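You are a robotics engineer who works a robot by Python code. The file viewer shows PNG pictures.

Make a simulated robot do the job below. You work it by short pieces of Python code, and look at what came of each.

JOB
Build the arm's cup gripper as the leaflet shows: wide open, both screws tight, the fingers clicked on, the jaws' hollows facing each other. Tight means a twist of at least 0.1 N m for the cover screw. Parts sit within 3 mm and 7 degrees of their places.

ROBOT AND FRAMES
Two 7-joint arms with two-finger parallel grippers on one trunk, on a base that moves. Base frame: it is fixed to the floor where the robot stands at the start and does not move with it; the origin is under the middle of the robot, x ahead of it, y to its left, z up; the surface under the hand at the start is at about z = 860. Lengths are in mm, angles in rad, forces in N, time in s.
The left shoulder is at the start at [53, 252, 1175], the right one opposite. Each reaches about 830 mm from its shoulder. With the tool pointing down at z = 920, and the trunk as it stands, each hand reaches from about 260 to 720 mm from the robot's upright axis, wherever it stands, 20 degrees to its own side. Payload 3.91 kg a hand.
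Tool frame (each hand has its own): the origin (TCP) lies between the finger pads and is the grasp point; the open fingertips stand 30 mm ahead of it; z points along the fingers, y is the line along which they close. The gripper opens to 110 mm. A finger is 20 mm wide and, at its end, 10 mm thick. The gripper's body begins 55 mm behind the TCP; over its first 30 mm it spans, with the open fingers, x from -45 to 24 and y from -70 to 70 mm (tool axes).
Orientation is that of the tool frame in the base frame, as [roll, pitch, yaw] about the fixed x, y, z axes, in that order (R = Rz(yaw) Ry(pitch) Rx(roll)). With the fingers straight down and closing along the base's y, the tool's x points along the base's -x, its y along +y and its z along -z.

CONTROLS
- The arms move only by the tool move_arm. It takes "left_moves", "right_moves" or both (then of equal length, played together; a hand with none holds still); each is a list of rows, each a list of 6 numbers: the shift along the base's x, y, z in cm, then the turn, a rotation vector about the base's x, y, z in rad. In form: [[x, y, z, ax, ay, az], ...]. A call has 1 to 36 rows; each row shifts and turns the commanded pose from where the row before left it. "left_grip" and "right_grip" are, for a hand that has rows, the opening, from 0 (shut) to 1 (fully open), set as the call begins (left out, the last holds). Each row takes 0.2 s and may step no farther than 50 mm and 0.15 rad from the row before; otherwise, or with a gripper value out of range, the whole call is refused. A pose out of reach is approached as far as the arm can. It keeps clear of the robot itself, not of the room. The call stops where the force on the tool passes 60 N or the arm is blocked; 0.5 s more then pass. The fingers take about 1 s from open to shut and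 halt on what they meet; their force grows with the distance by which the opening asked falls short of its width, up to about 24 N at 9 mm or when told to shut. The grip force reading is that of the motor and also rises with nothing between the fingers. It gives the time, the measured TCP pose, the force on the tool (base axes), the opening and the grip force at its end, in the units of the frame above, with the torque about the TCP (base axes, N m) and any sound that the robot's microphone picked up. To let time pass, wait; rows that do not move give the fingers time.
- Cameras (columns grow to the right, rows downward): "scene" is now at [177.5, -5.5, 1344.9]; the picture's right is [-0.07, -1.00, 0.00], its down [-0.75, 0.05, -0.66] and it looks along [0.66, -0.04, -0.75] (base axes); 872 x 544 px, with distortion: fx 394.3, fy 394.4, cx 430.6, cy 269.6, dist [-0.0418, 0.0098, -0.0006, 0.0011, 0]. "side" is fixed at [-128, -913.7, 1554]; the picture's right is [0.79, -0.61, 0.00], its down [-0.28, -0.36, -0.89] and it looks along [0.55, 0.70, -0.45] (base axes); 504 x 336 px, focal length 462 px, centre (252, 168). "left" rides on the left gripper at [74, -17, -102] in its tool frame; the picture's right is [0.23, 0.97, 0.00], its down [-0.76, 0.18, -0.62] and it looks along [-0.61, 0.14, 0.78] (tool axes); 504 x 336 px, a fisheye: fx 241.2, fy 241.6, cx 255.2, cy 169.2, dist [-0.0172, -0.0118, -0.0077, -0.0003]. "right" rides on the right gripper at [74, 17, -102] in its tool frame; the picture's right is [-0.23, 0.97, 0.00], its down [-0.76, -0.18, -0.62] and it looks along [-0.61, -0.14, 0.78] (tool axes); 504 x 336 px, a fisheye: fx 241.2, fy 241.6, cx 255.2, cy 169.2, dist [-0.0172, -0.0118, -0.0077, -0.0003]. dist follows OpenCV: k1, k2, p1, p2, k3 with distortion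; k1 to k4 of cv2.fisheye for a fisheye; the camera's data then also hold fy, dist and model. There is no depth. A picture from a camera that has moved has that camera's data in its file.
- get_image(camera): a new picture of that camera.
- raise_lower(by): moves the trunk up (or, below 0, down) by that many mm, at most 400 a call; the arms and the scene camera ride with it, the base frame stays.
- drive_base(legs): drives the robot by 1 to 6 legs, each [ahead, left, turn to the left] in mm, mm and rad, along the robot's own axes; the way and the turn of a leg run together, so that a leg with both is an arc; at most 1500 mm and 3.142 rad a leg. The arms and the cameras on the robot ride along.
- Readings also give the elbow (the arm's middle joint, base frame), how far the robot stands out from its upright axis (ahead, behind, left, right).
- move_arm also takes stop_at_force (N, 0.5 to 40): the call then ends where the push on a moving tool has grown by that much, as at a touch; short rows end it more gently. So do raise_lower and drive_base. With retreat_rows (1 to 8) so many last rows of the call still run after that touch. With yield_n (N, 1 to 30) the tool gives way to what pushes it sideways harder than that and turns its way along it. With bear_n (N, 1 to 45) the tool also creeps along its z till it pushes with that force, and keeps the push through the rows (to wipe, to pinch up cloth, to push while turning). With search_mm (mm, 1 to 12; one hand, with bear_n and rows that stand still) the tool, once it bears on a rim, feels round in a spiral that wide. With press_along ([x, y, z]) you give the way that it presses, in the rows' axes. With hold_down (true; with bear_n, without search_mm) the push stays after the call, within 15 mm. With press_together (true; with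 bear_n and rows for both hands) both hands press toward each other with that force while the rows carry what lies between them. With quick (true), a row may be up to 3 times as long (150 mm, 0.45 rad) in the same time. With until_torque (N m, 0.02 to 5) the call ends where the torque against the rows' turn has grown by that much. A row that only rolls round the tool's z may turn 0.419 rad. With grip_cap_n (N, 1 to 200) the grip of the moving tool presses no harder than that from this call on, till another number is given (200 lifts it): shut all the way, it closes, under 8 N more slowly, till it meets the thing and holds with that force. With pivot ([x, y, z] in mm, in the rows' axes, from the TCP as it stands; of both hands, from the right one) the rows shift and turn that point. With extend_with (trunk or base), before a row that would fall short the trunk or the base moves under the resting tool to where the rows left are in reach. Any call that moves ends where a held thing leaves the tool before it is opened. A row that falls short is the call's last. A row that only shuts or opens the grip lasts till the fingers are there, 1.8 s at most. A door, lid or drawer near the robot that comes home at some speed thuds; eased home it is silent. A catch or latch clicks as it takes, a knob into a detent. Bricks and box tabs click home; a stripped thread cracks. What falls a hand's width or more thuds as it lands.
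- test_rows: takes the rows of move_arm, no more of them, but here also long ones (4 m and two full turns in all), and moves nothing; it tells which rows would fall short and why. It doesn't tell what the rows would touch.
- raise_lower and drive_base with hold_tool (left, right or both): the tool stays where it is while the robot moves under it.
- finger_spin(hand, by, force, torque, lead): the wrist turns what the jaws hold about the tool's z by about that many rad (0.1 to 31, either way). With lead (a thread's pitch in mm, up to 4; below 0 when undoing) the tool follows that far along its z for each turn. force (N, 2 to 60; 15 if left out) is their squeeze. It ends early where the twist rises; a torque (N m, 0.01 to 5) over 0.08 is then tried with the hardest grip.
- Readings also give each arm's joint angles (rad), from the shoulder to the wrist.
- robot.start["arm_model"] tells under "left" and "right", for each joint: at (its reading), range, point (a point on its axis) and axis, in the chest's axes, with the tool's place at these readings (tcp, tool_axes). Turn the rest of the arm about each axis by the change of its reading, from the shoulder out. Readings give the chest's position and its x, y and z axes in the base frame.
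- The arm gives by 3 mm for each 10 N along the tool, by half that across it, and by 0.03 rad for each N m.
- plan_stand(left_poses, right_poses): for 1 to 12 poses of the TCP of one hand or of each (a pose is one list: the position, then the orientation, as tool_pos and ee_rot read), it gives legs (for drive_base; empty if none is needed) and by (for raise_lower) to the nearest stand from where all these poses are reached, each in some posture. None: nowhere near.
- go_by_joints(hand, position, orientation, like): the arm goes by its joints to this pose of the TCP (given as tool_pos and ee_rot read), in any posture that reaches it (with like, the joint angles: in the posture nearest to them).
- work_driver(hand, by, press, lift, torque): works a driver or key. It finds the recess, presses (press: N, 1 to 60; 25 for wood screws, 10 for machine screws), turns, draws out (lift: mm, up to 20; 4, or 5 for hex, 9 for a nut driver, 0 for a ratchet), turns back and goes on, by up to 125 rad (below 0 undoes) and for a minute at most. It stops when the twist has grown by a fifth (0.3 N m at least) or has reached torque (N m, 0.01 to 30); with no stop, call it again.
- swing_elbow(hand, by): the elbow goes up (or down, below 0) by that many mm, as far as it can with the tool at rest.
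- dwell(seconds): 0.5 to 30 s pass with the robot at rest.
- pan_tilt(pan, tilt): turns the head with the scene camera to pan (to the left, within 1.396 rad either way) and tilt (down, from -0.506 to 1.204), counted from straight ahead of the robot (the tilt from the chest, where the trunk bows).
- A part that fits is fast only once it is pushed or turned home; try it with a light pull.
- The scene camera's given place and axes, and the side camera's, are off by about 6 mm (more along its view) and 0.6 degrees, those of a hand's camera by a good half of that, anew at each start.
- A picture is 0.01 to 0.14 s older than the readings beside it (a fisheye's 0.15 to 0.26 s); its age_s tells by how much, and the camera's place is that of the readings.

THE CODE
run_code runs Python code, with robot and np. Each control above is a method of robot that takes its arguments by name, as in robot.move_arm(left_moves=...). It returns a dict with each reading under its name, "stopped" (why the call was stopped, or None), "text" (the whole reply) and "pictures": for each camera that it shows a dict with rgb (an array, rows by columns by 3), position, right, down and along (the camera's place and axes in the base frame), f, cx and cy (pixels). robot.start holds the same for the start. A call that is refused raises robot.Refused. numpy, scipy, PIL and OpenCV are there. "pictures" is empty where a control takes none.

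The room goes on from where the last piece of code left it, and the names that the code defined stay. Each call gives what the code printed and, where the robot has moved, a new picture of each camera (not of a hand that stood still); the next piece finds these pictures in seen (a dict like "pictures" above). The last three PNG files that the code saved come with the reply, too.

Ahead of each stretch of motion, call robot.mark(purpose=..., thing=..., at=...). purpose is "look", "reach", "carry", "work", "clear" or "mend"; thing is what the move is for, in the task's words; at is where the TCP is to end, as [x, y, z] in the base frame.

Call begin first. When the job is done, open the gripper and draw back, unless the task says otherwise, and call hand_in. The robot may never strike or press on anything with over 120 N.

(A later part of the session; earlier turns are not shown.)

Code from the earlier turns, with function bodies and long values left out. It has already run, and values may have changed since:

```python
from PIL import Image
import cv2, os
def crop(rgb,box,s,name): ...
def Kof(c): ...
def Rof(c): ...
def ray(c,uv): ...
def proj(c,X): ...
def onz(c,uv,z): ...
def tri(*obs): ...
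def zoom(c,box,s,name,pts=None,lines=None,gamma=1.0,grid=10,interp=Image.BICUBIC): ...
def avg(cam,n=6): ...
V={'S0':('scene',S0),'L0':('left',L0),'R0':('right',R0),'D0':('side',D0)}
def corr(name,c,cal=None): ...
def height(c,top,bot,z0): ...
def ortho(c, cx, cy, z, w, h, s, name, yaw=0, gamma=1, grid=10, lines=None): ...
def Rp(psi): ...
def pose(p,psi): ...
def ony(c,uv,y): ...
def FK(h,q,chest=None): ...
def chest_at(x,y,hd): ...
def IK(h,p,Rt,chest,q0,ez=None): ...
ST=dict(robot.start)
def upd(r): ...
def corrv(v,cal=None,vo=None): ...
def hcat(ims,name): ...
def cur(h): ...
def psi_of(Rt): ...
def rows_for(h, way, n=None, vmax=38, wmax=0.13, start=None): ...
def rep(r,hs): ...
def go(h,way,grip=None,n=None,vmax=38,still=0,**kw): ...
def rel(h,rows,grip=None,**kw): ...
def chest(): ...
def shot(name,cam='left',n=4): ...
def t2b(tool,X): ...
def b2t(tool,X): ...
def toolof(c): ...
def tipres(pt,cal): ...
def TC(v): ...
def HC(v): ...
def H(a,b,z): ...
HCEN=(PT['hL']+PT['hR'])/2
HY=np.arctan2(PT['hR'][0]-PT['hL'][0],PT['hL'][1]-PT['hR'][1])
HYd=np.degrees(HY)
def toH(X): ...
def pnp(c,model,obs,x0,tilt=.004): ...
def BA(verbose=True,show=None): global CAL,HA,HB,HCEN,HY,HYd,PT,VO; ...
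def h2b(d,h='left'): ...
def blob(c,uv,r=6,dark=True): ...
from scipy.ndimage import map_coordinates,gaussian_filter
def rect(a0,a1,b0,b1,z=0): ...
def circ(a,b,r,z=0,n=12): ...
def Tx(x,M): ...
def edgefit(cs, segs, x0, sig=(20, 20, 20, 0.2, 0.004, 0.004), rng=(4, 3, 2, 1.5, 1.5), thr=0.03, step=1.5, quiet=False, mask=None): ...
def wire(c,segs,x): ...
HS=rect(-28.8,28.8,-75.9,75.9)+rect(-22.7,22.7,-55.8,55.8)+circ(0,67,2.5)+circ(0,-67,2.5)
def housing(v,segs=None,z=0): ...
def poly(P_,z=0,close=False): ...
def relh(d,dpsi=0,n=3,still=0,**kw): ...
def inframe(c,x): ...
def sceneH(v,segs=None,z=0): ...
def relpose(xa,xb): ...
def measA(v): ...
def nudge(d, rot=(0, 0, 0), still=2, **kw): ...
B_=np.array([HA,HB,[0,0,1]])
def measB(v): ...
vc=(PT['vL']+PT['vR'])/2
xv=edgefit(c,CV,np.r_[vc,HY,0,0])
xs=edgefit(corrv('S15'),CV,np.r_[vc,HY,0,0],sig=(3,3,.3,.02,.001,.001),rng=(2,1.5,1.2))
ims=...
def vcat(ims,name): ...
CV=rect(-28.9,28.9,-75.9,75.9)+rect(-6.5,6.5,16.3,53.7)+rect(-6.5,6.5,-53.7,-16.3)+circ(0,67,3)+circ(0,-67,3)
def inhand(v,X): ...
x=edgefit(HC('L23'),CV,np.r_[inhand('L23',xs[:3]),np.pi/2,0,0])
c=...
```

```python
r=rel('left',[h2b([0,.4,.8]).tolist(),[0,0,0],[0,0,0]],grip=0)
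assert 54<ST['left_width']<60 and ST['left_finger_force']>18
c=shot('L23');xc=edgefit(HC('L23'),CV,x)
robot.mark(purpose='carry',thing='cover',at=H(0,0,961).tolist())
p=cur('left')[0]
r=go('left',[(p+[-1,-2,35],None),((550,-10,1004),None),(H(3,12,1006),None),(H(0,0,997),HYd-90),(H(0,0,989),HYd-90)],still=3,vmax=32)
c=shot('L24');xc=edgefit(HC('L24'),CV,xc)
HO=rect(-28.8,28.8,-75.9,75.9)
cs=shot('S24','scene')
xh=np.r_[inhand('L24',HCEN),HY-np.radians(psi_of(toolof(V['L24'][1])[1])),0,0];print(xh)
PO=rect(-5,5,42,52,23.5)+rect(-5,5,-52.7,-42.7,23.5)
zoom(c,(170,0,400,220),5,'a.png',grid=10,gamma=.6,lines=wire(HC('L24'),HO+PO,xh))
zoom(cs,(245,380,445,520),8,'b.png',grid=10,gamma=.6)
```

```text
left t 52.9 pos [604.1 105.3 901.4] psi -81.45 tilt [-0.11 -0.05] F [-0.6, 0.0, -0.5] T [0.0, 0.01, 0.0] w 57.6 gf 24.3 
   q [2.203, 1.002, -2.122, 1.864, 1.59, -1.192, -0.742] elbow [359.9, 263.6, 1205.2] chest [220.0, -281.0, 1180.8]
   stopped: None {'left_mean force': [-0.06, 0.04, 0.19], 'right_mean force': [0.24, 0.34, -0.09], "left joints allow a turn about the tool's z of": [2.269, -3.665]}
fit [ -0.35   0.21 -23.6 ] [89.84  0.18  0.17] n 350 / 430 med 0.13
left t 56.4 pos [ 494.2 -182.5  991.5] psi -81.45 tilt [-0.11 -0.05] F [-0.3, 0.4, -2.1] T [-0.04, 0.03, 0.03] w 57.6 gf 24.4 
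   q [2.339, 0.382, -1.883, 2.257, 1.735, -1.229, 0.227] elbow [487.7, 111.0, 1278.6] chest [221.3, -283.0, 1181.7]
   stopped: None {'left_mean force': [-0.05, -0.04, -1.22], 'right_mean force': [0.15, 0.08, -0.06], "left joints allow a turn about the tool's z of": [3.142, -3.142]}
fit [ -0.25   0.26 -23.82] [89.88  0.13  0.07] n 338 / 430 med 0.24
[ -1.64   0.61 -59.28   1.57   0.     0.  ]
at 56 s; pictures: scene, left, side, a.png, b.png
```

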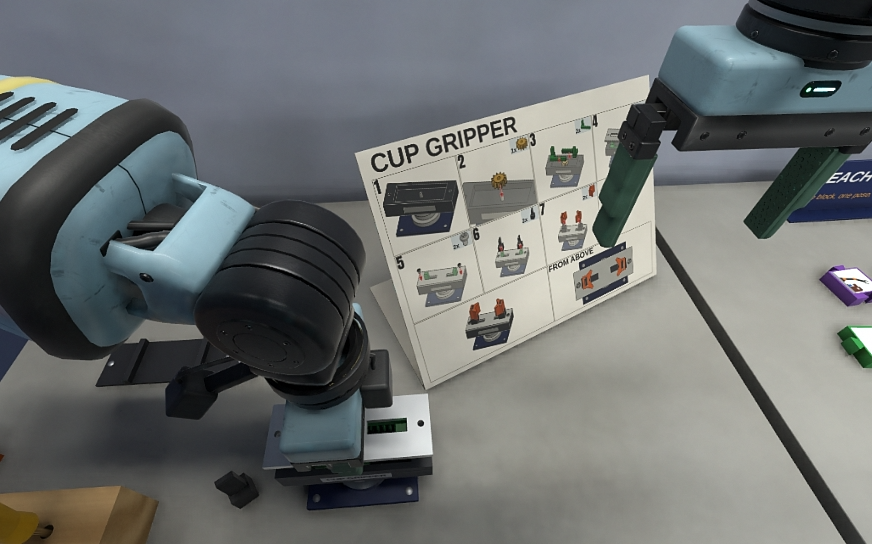

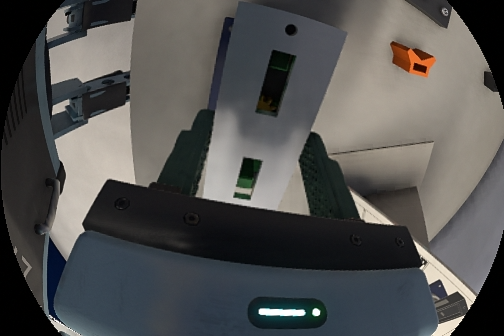

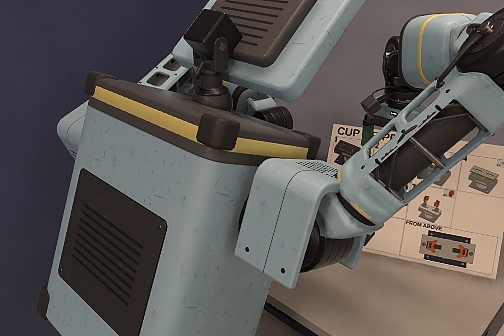

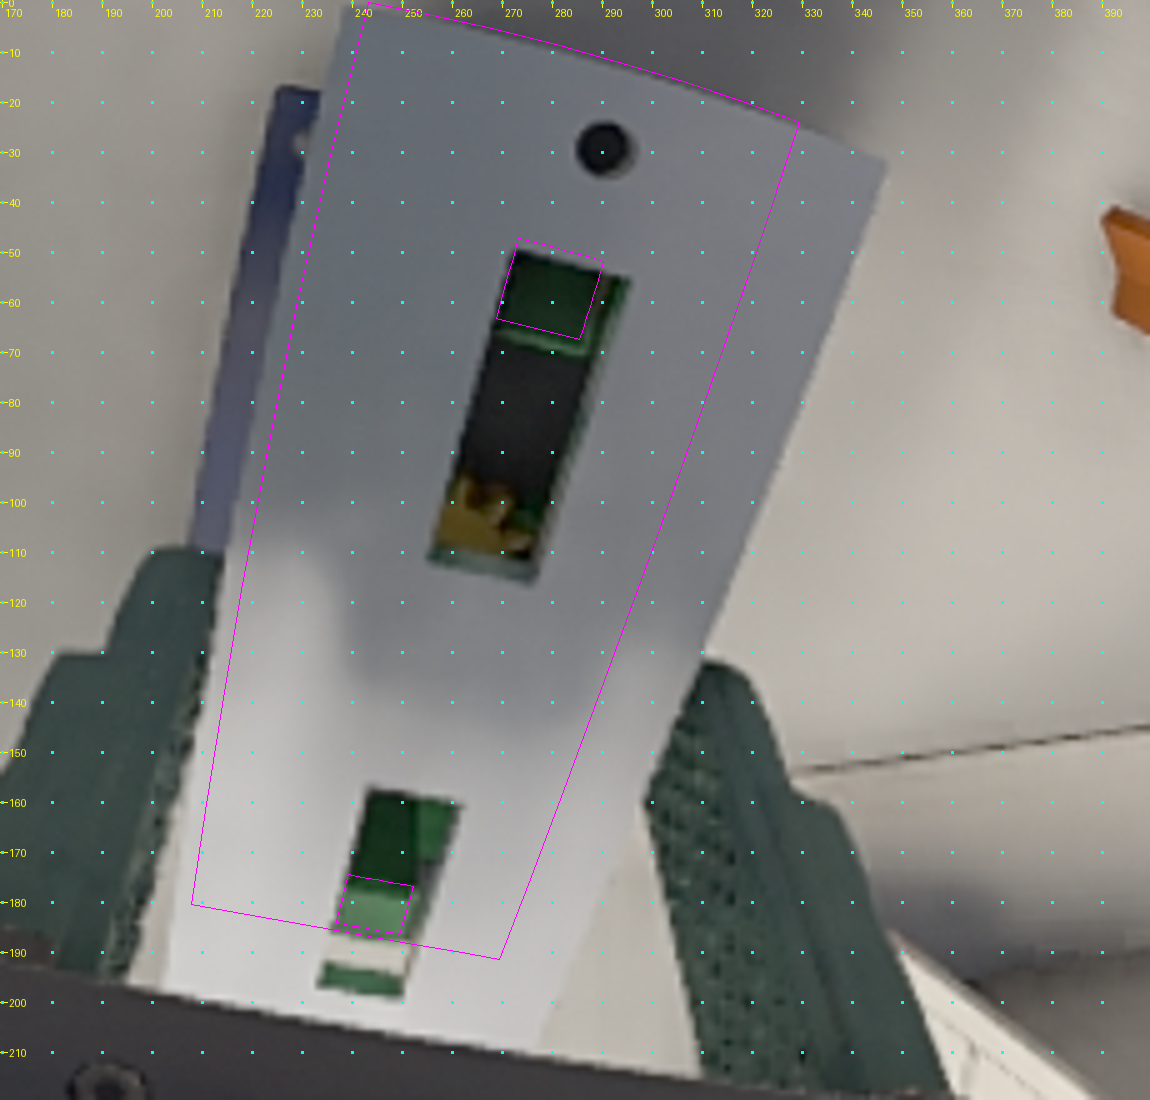

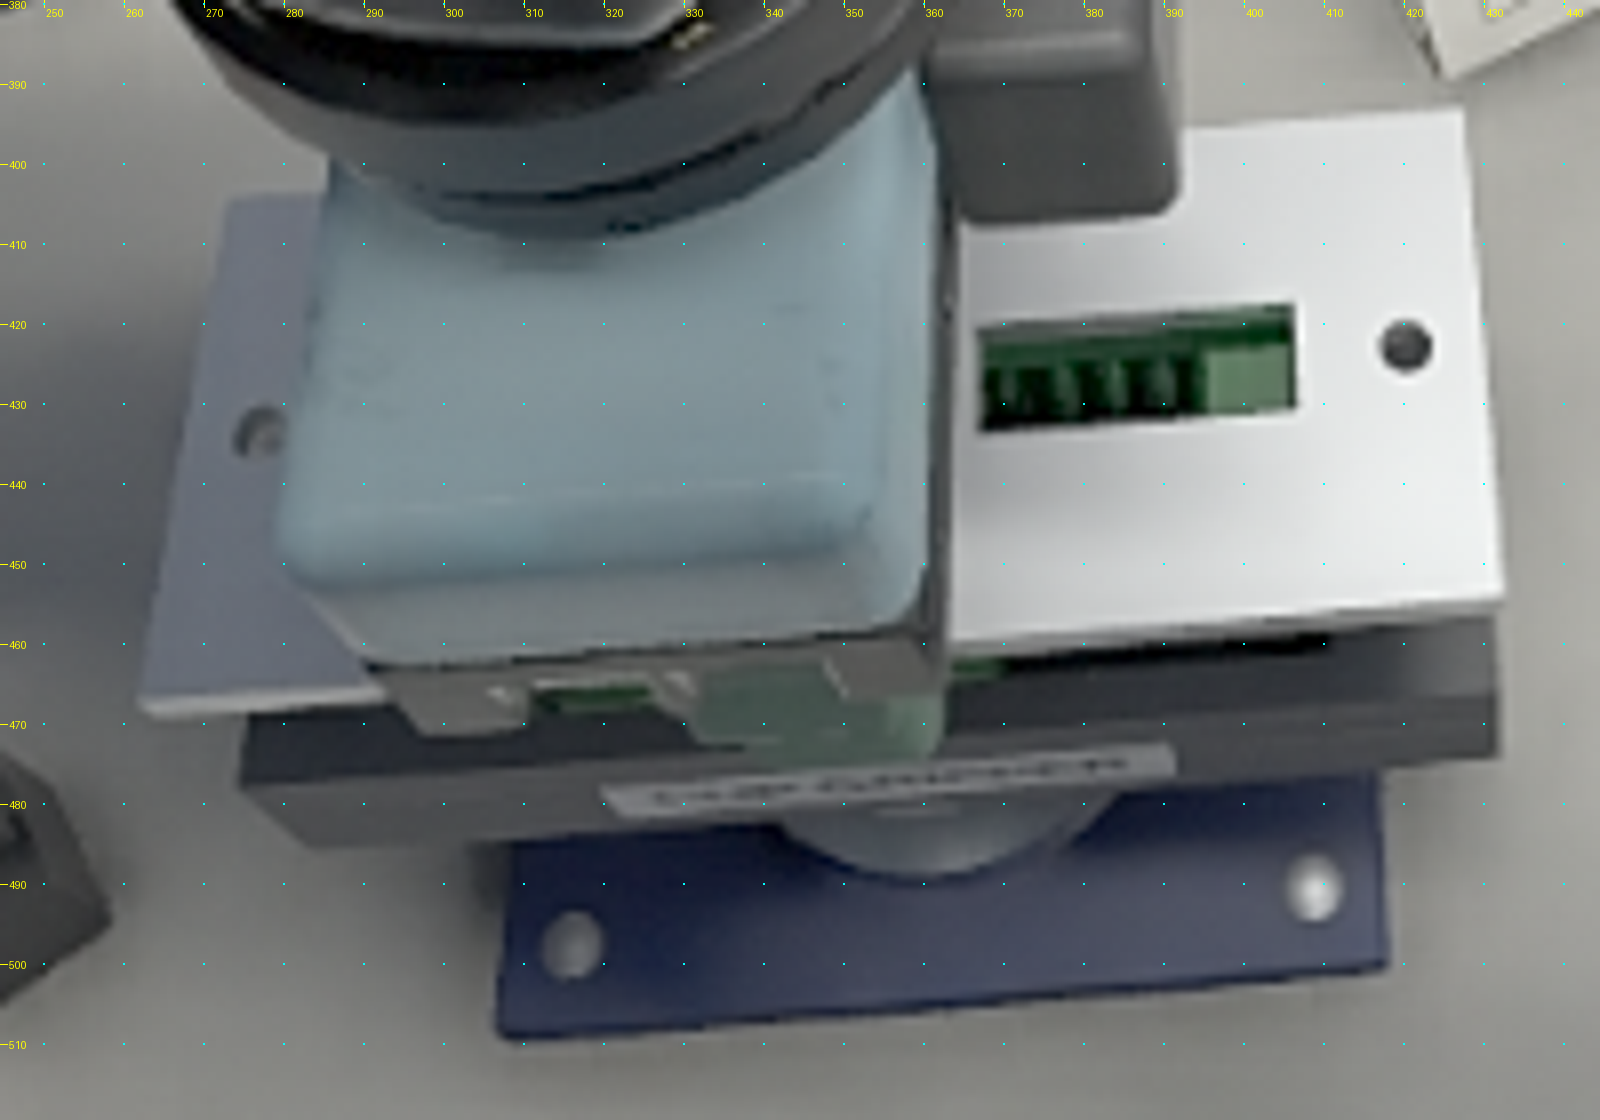

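```python
SH=sceneH('S22',HS[:4]+HS[8:])
def sceneReg(v,box=(300,486,425,514)):
    a=V['S22'][1]['rgb'].mean(2).astype(np.float32);b=V[v][1]['rgb'].mean(2).astype(np.float32)
    f=lambda g:(np.log(g+20)-gaussian_filter(np.log(g+20),3)).astype(np.float32)
    W=np.float32([[1,0,box[0]],[0,1,box[1]]])
    cc,W=cv2.findTransformECC(f(a)[box[1]:box[3],box[0]:box[2]].copy(),f(b),W,cv2.MOTION_TRANSLATION,(3,100,1e-6),None,3)
    d=W[:,2]-box[:2];print('shift',d,round(cc,2));c=dict(SH);c['rgb']=V[v][1]['rgb'];c['cx']=SH['cx']+float(d[0]);c['cy']=SH['cy']+float(d[1]);return c
CVS=poly([(28.9,-45),(28.9,-75.9),(-28.9,-75.9),(-28.9,-20)])+poly([(28.9,68),(28.9,75.9),(-28.9,75.9),(-28.9,52)])+rect(-6.5,6.5,-53.7,-16.3)+circ(0,-67,3)
cs=sceneReg('S24')
x=edgefit(cs,CVS,[0,0,36,0,0,0],sig=(3,3,2,.02,.002,.002),rng=(3,2,1.2,1.2))
PB=poly([(-6,-41.7),(6,-41.7)],21.5)
zoom(cs,(245,380,445,520),8,'b.png',grid=10,gamma=.6,lines=wire(cs,CVS,x))
ch=inframe(HC('L24'),xc)
vcat([ortho(ch,0,0,z,130,30,12,None,grid=5,gamma=.5) for z in (0,23.5-x[2])]+[ortho(SH,0,0,23.5,130,30,12,None,grid=5,gamma=.7)],'a.png')
```

```text
fit [ 495.32 -181.87  930.97] [ 8.34 -0.   -0.01] n 301 / 302 med 0.13
shift [-0.07 -0.02] 0.95
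fit [ 0.27 -0.2  36.65] [ 0.03 -0.02 -0.03] n 224 / 229 med 0.17
at 56 s; pictures: b.png, a.png
```

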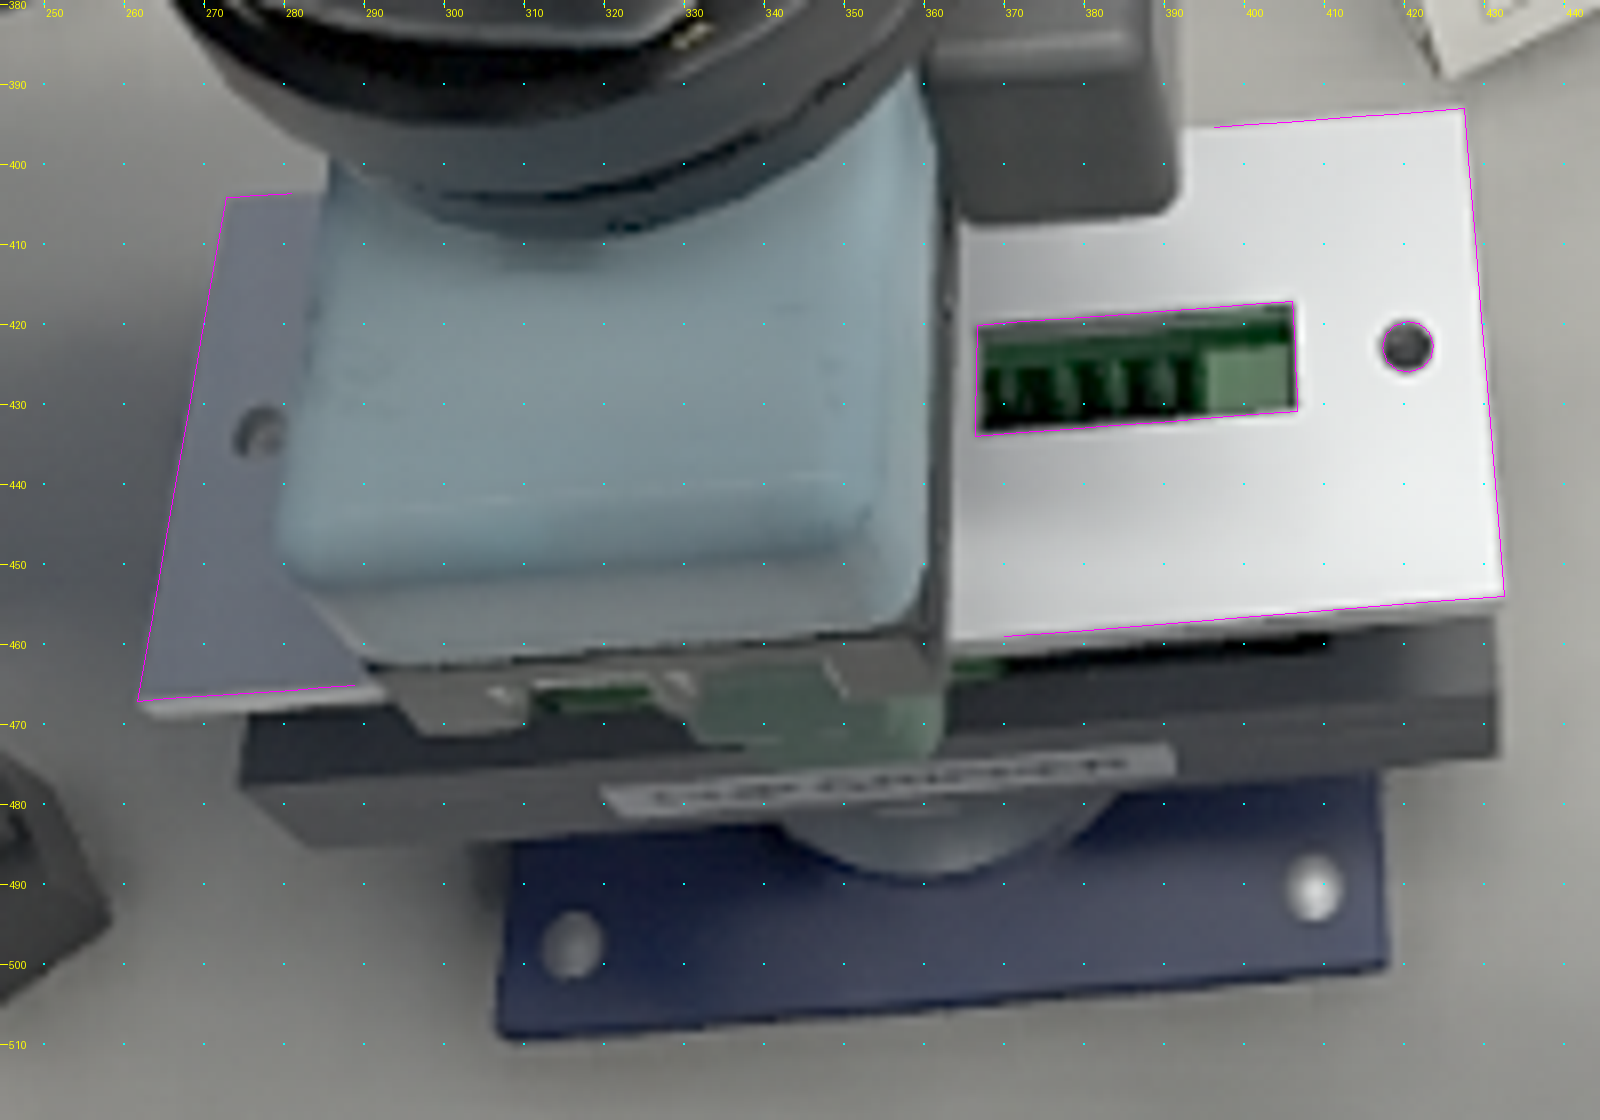

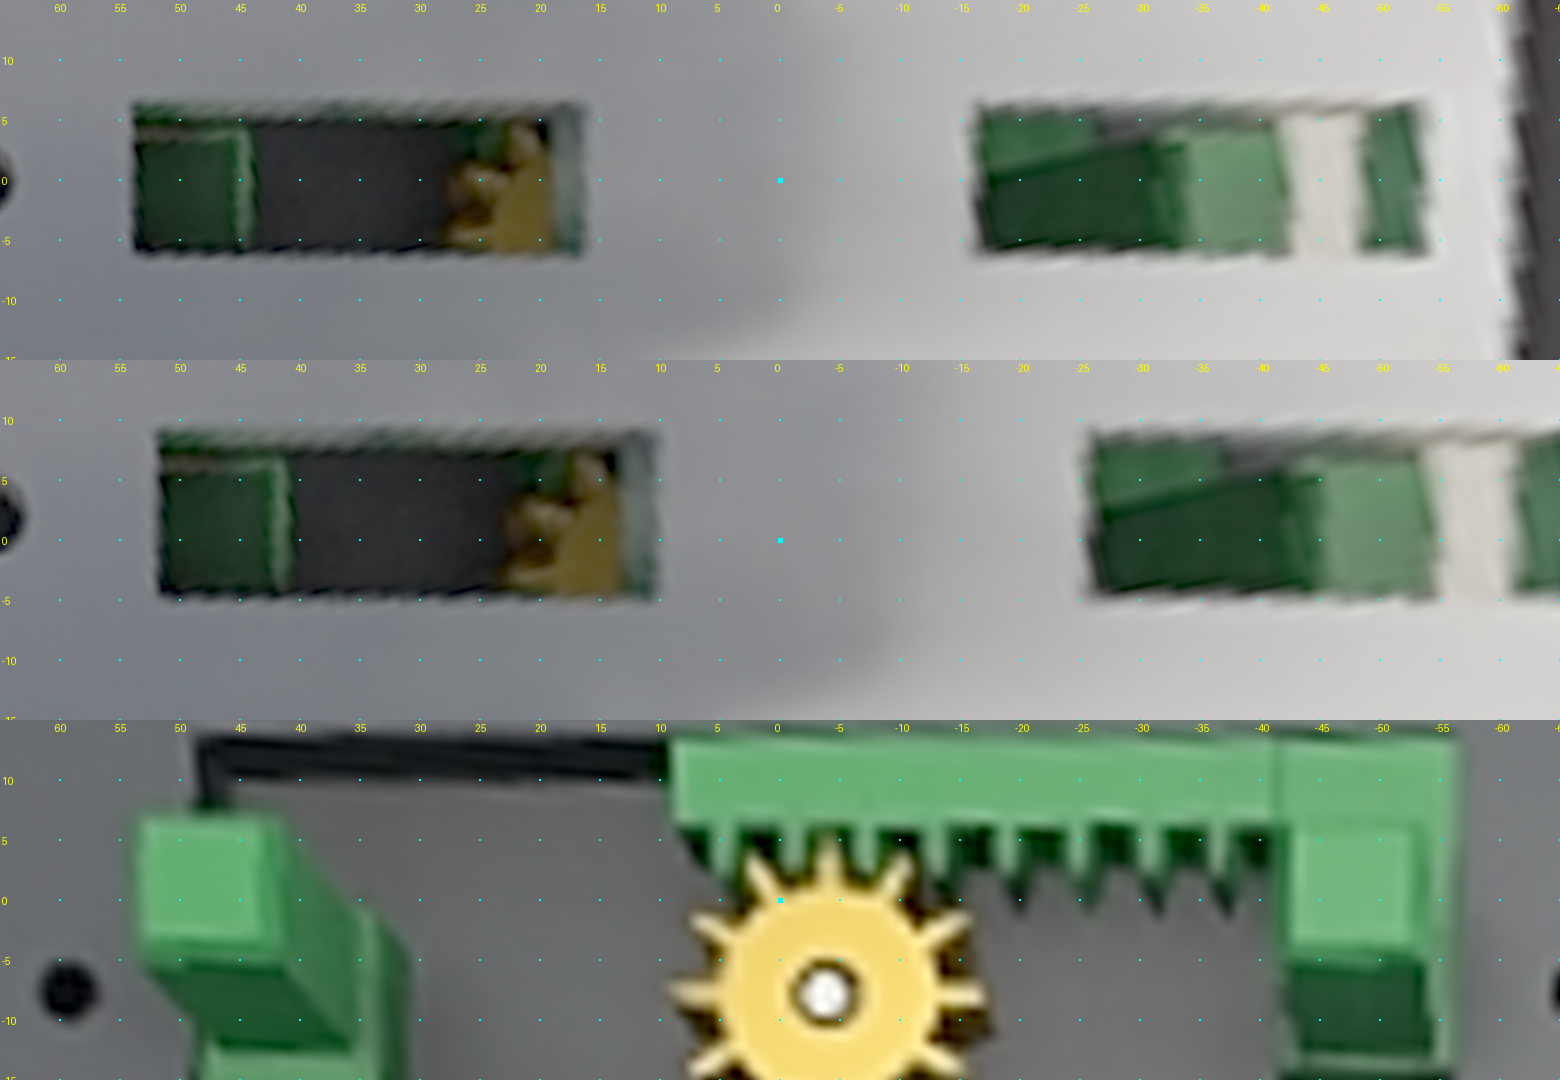

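```python
def measC(v,z):
    shot(v,'scene');cs=sceneReg(v);return edgefit(cs,CVS,[0,0,z,0,0,0],sig=(3,3,2,.02,.002,.002),rng=(3,2,1.2,1.2))
r=nudge([0,0,-3.5],still=2)
x=measC('S25',33)
```

```text
left t 57.1 pos [ 493.8 -183.1  987.8] psi -81.45 tilt [-0.11 -0.05] F [-0.5, -0.1, -1.1] T [0.01, -0.01, -0.02] w 57.6 gf 23.9 
   q [2.332, 0.38, -1.89, 2.257, 1.726, -1.225, 0.23] elbow [488.6, 108.7, 1277.9] chest [221.3, -283.0, 1181.7]
   stopped: None {'left_mean force': [-0.38, 0.28, -1.18], 'right_mean force': [-0.13, 0.42, 0.28], "left joints allow a turn about the tool's z of": [3.142, -3.316]}
shift [0.02 0.02] 0.95
fit [ 0.28 -0.07 33.2 ] [ 0.04 -0.   -0.01] n 224 / 229 med 0.17
at 57 s; pictures: scene, left, side
```

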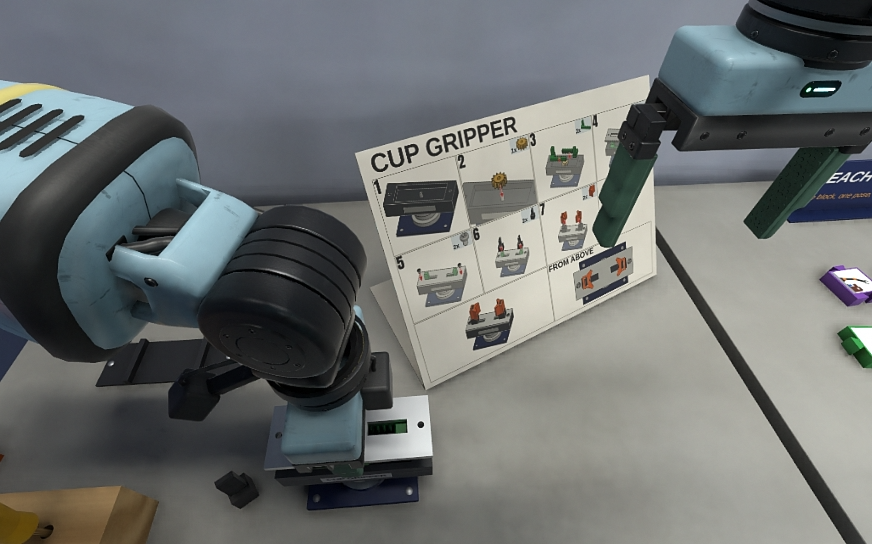

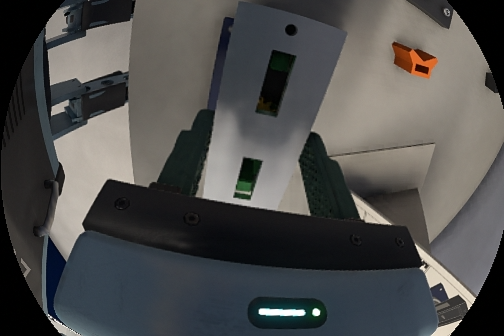

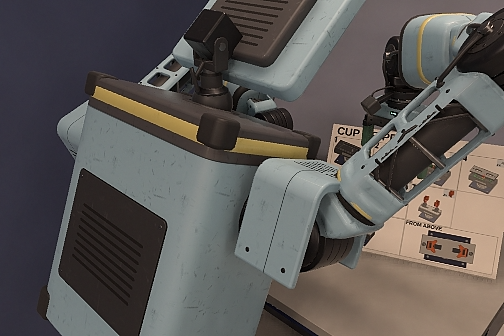

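```python
r=rel('left',[[0,0,-2]]*3+[[0,0,-4]]*4+[[0,0,-2]]*6,stop_at_force=5)
x=measC('S26',33.2+cur('left')[0][2]-987.8)
c=shot('L26');edgefit(HC('L26'),CV,xc)
cs=sceneReg('S26');zoom(cs,(245,380,445,520),8,'b.png',grid=10,gamma=.6);zoom(c,(250,10,330,80),12,'a.png',grid=10,gamma=.5)
```

```text
left t 59.6 pos [ 494.4 -181.6  963.8] psi -81.51 tilt [-0.13  0.07] F [-0.1, 0.2, 0.4] T [0.06, 0.04, -0.02] w 57.6 gf 24.2 
   q [2.299, 0.365, -1.943, 2.253, 1.658, -1.187, 0.248] elbow [496.0, 106.7, 1265.3] chest [221.2, -283.0, 1181.7]
   stopped: stopped in row 10 (left hand): the force on the tool changed by as much as was asked; the commanded pose now lies on the row's line, as far along as the tool got {"left joints allow a turn about the tool's z of": [3.142, -2.793], 'stopped in row 10 (left hand)': "the force on the tool changed by as much as was asked; the commanded pose now lies on the row's line, as far along as the tool got"}
shift [ 0.01 -0.07] 0.94
fit [1.02 1.26 8.98] [-0.06 -0.02 -0.05] n 206 / 229 med 0.17
fit [ -0.26   0.31 -23.81] [89.89  0.1   0.17] n 319 / 430 med 0.24
shift [ 0.01 -0.07] 0.94
at 60 s; pictures: scene, left, side, b.png, a.png
```

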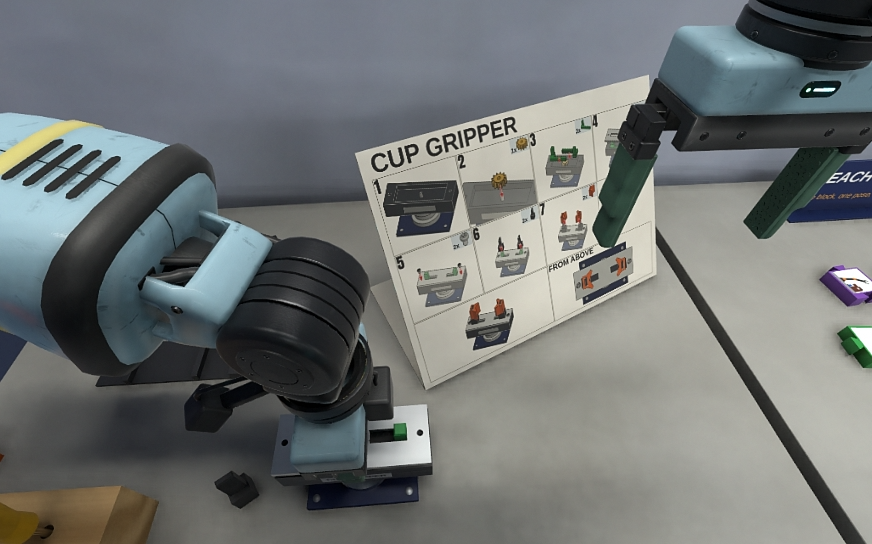

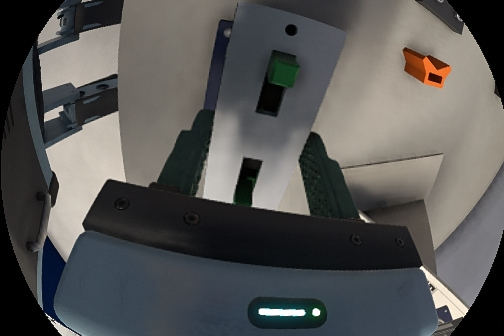

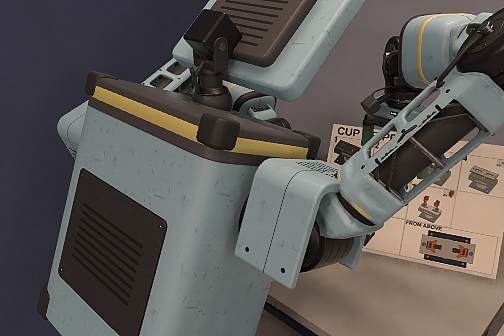

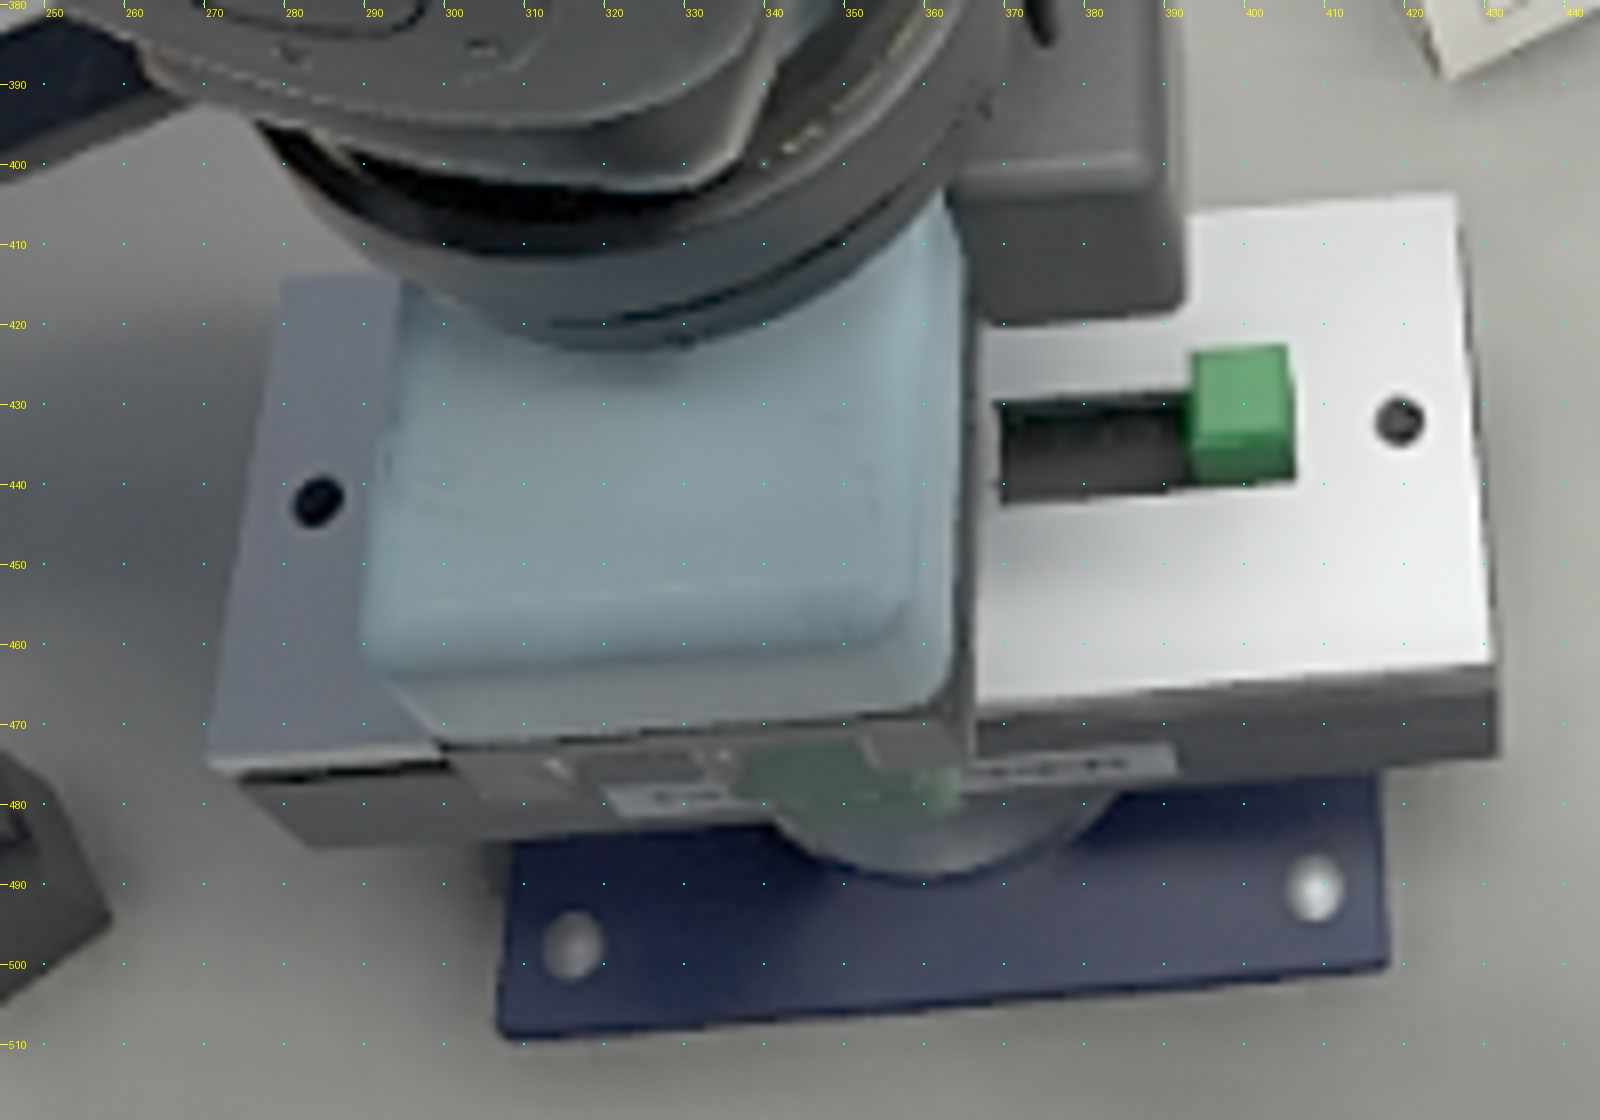

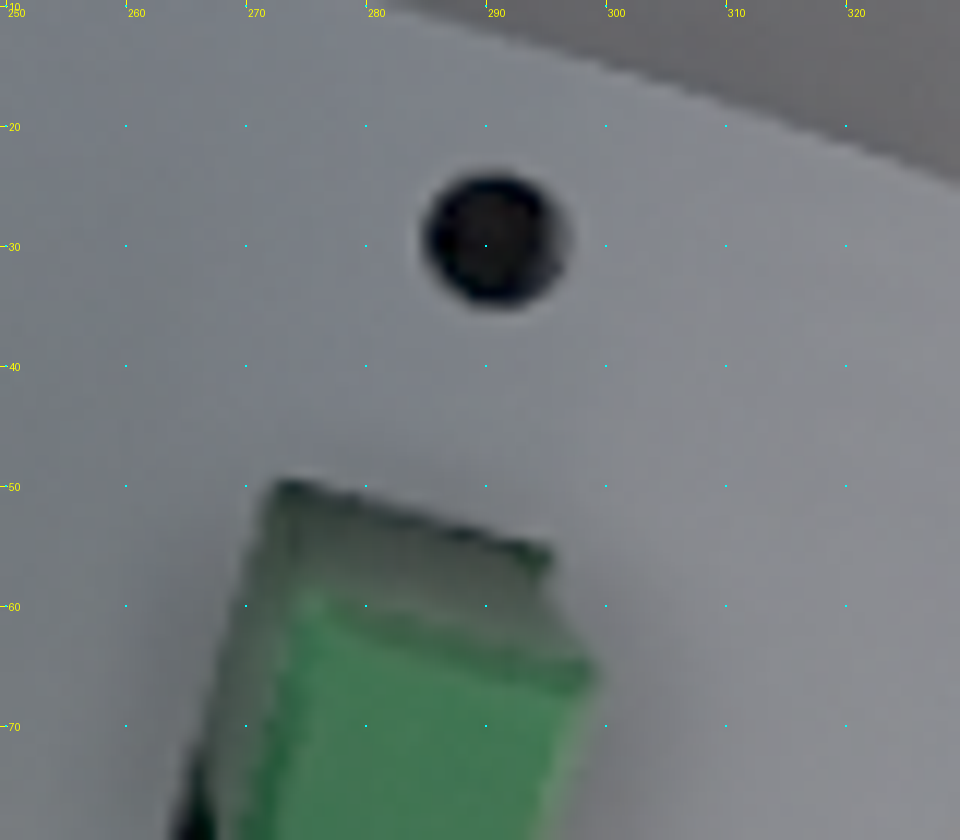

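```python
r=rel('left',[(np.array([-.8,-1.0,-.5])@B_).tolist(),[0,0,-1.3],[0,0,-1.2],[0,0,0],[0,0,0]])
x=measC('S27',6.3)
c=shot('L27');edgefit(HC('L27'),CV,xc)
cs=sceneReg('S27');zoom(cs,(245,380,445,520),8,'b.png',grid=10,gamma=.6);zoom(c,(270,10,310,50),20,'a.png',grid=10,gamma=.4)
```

```text
left t 60.6 pos [ 494.4 -181.6  963.8] psi -81.51 tilt [-0.01  0.09] F [2.2, 0.9, 4.8] T [0.0, 0.1, -0.07] w 57.6 gf 23.7 
   q [2.297, 0.367, -1.943, 2.253, 1.66, -1.189, 0.246] elbow [496.0, 106.7, 1265.3] chest [221.3, -283.0, 1181.8]
   stopped: None {'left_mean force': [2.48, 0.97, 6.02], 'right_mean force': [-0.13, -0.52, -0.22], "left joints allow a turn about the tool's z of": [3.142, -2.793]}
shift [-0.06  0.07] 0.94
fit [1.06 1.2  8.87] [-0.06 -0.01 -0.05] n 205 / 229 med 0.17
fit [ -0.26   0.31 -23.84] [89.9   0.13  0.21] n 321 / 430 med 0.25
shift [-0.06  0.07] 0.94
at 61 s; pictures: scene, side, b.png, a.png
```

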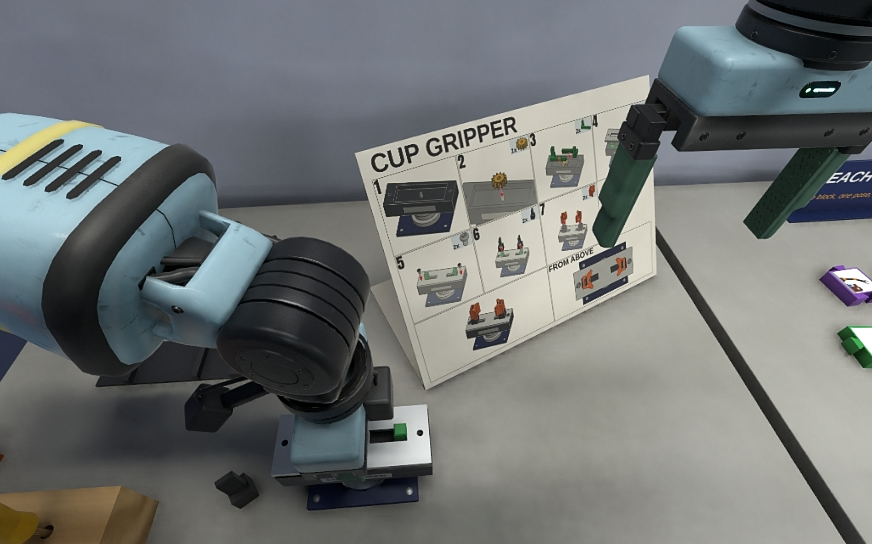

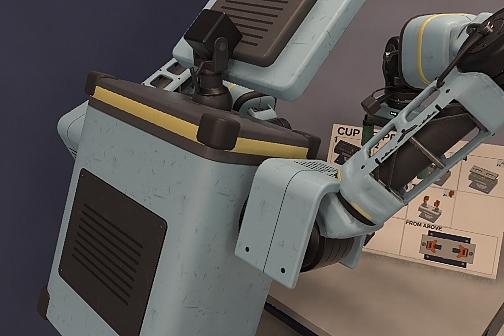

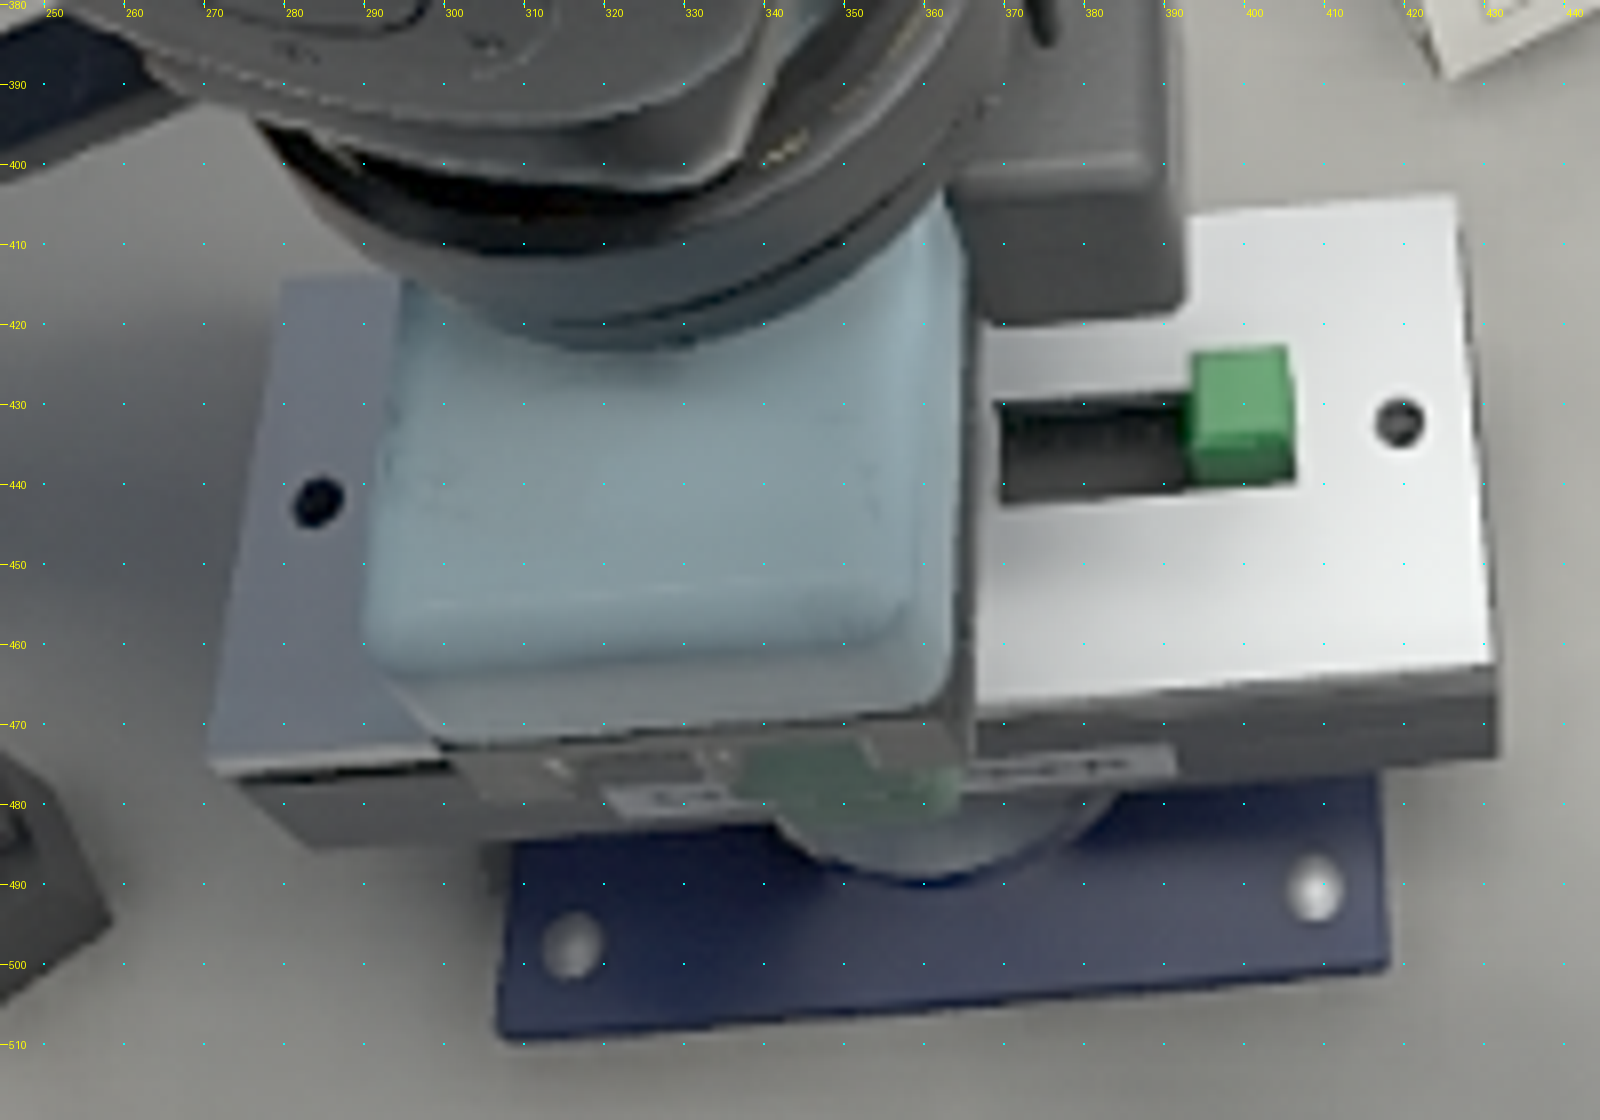

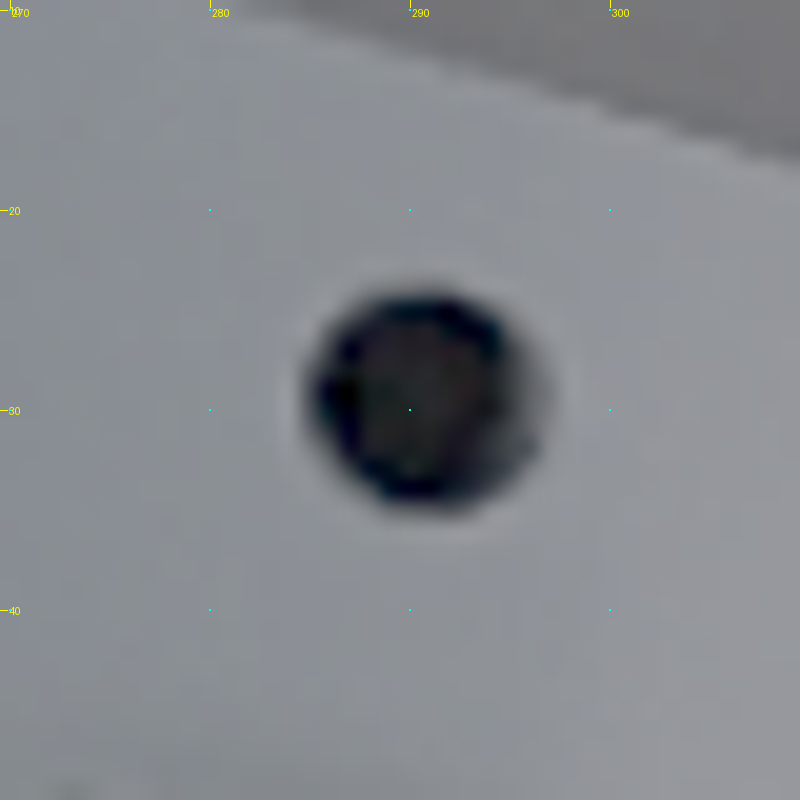

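```python
r=nudge([-.2,-.1,3.5],still=2)
x=measC('S28',9.5)
```

```text
left t 61.3 pos [ 493.9 -182.1  965.1] psi -81.45 tilt [-0.11 -0.05] F [0.5, 0.1, -1.8] T [0.01, -0.01, 0.0] w 57.6 gf 24.0 
   q [2.299, 0.367, -1.941, 2.258, 1.658, -1.189, 0.253] elbow [495.3, 104.1, 1266.9] chest [221.2, -283.0, 1181.7]
   stopped: None {'left_mean force': [0.11, -0.4, -1.54], 'right_mean force': [0.1, 0.11, -0.21], "left joints allow a turn about the tool's z of": [3.142, -2.793]}
shift [-0.06 -0.07] 0.93
fit [-0.76  1.32  9.68] [ 0.69 -0.04 -0.02] n 210 / 229 med 0.19
at 61 s; pictures: scene, side
```

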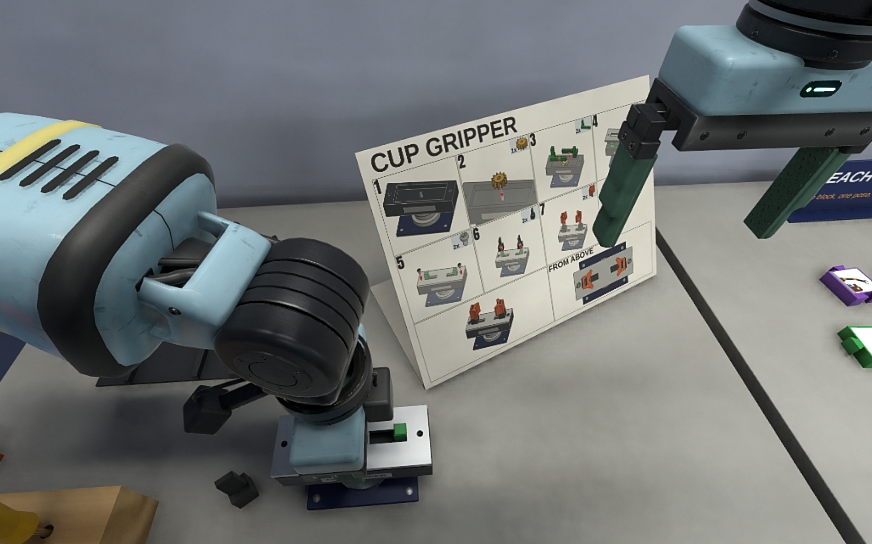

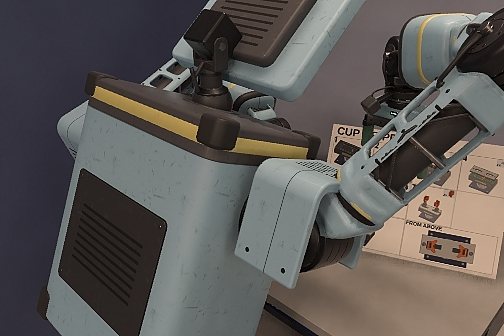

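```python
CVS=poly([(28.9,-45),(28.9,-75.9),(-28.9,-75.9)])+poly([(-28.9,-75),(-28.9,-20)])+poly([(28.9,68),(28.9,75.9),(-28.9,75.9)])+poly([(6.5,-38),(6.5,-16.3),(-6.5,-16.3),(-6.5,-38)])+circ(0,-67,3)+circ(0,67,3)
def measC(v,z,new=True):
    if new: shot(v,'scene')
    cs=sceneReg(v);q=[onz(cs,blob(cs,proj(cs,[0,b,z]),6),z) for b in (67,-67)];print(q[0],q[1],(q[0]+q[1])/2)
    return edgefit(cs,CVS,np.r_[(q[0]+q[1])/2,0,0,0],sig=(3,3,2,.02,.002,.002),rng=(1.2,1.2,1.))
for v,z in (('S26',9),('S27',8.9),('S28',10)): measC(v,z,False)
```

```text
shift [ 0.01 -0.07] 0.94
[ 1.09 68.16  9.  ] [  0.99 -65.59   9.  ] [1.04 1.28 9.  ]
fit [1.04 1.29 8.9 ] [-0.07 -0.02 -0.06] n 195 / 197 med 0.13
shift [-0.06  0.07] 0.94
[ 1.17 68.11  8.9 ] [  1.02 -65.67   8.9 ] [1.09 1.22 8.9 ]
fit [1.02 1.2  8.95] [-0.07 -0.02 -0.05] n 194 / 197 med 0.13
shift [-0.06 -0.07] 0.93
[-0.38 68.11 10.  ] [ -0.16 -65.54  10.  ] [-0.27  1.29 10.  ]
fit [-0.09  1.34  9.5 ] [ 0.03 -0.   -0.03] n 193 / 197 med 0.13
at 61 s; pictures: none, as the robot has not moved
```

```python
r=nudge([0.1,-1.1,0],still=2)
x=measC('S29',9.6)
```

```text
left t 62.0 pos [ 494.8 -183.4  964.7] psi -81.45 tilt [-0.11 -0.05] F [0.4, -0.5, -0.7] T [-0.01, -0.05, -0.01] w 57.6 gf 23.7 
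   q [2.297, 0.361, -1.939, 2.251, 1.66, -1.189, 0.251] elbow [496.4, 108.0, 1268.0] chest [221.3, -283.0, 1181.7]
   stopped: None {'left_mean force': [0.35, -0.15, -1.07], 'right_mean force': [-0.43, 0.09, -0.05], "left joints allow a turn about the tool's z of": [3.142, -2.793]}
shift [-0.04  0.05] 0.93
[ 0.9  66.61  9.6 ] [  1.04 -67.09   9.6 ] [ 0.97 -0.24  9.6 ]
fit [ 0.84 -0.33  9.82] [-0.02 -0.01 -0.05] n 194 / 197 med 0.13
at 62 s; pictures: scene, side
```

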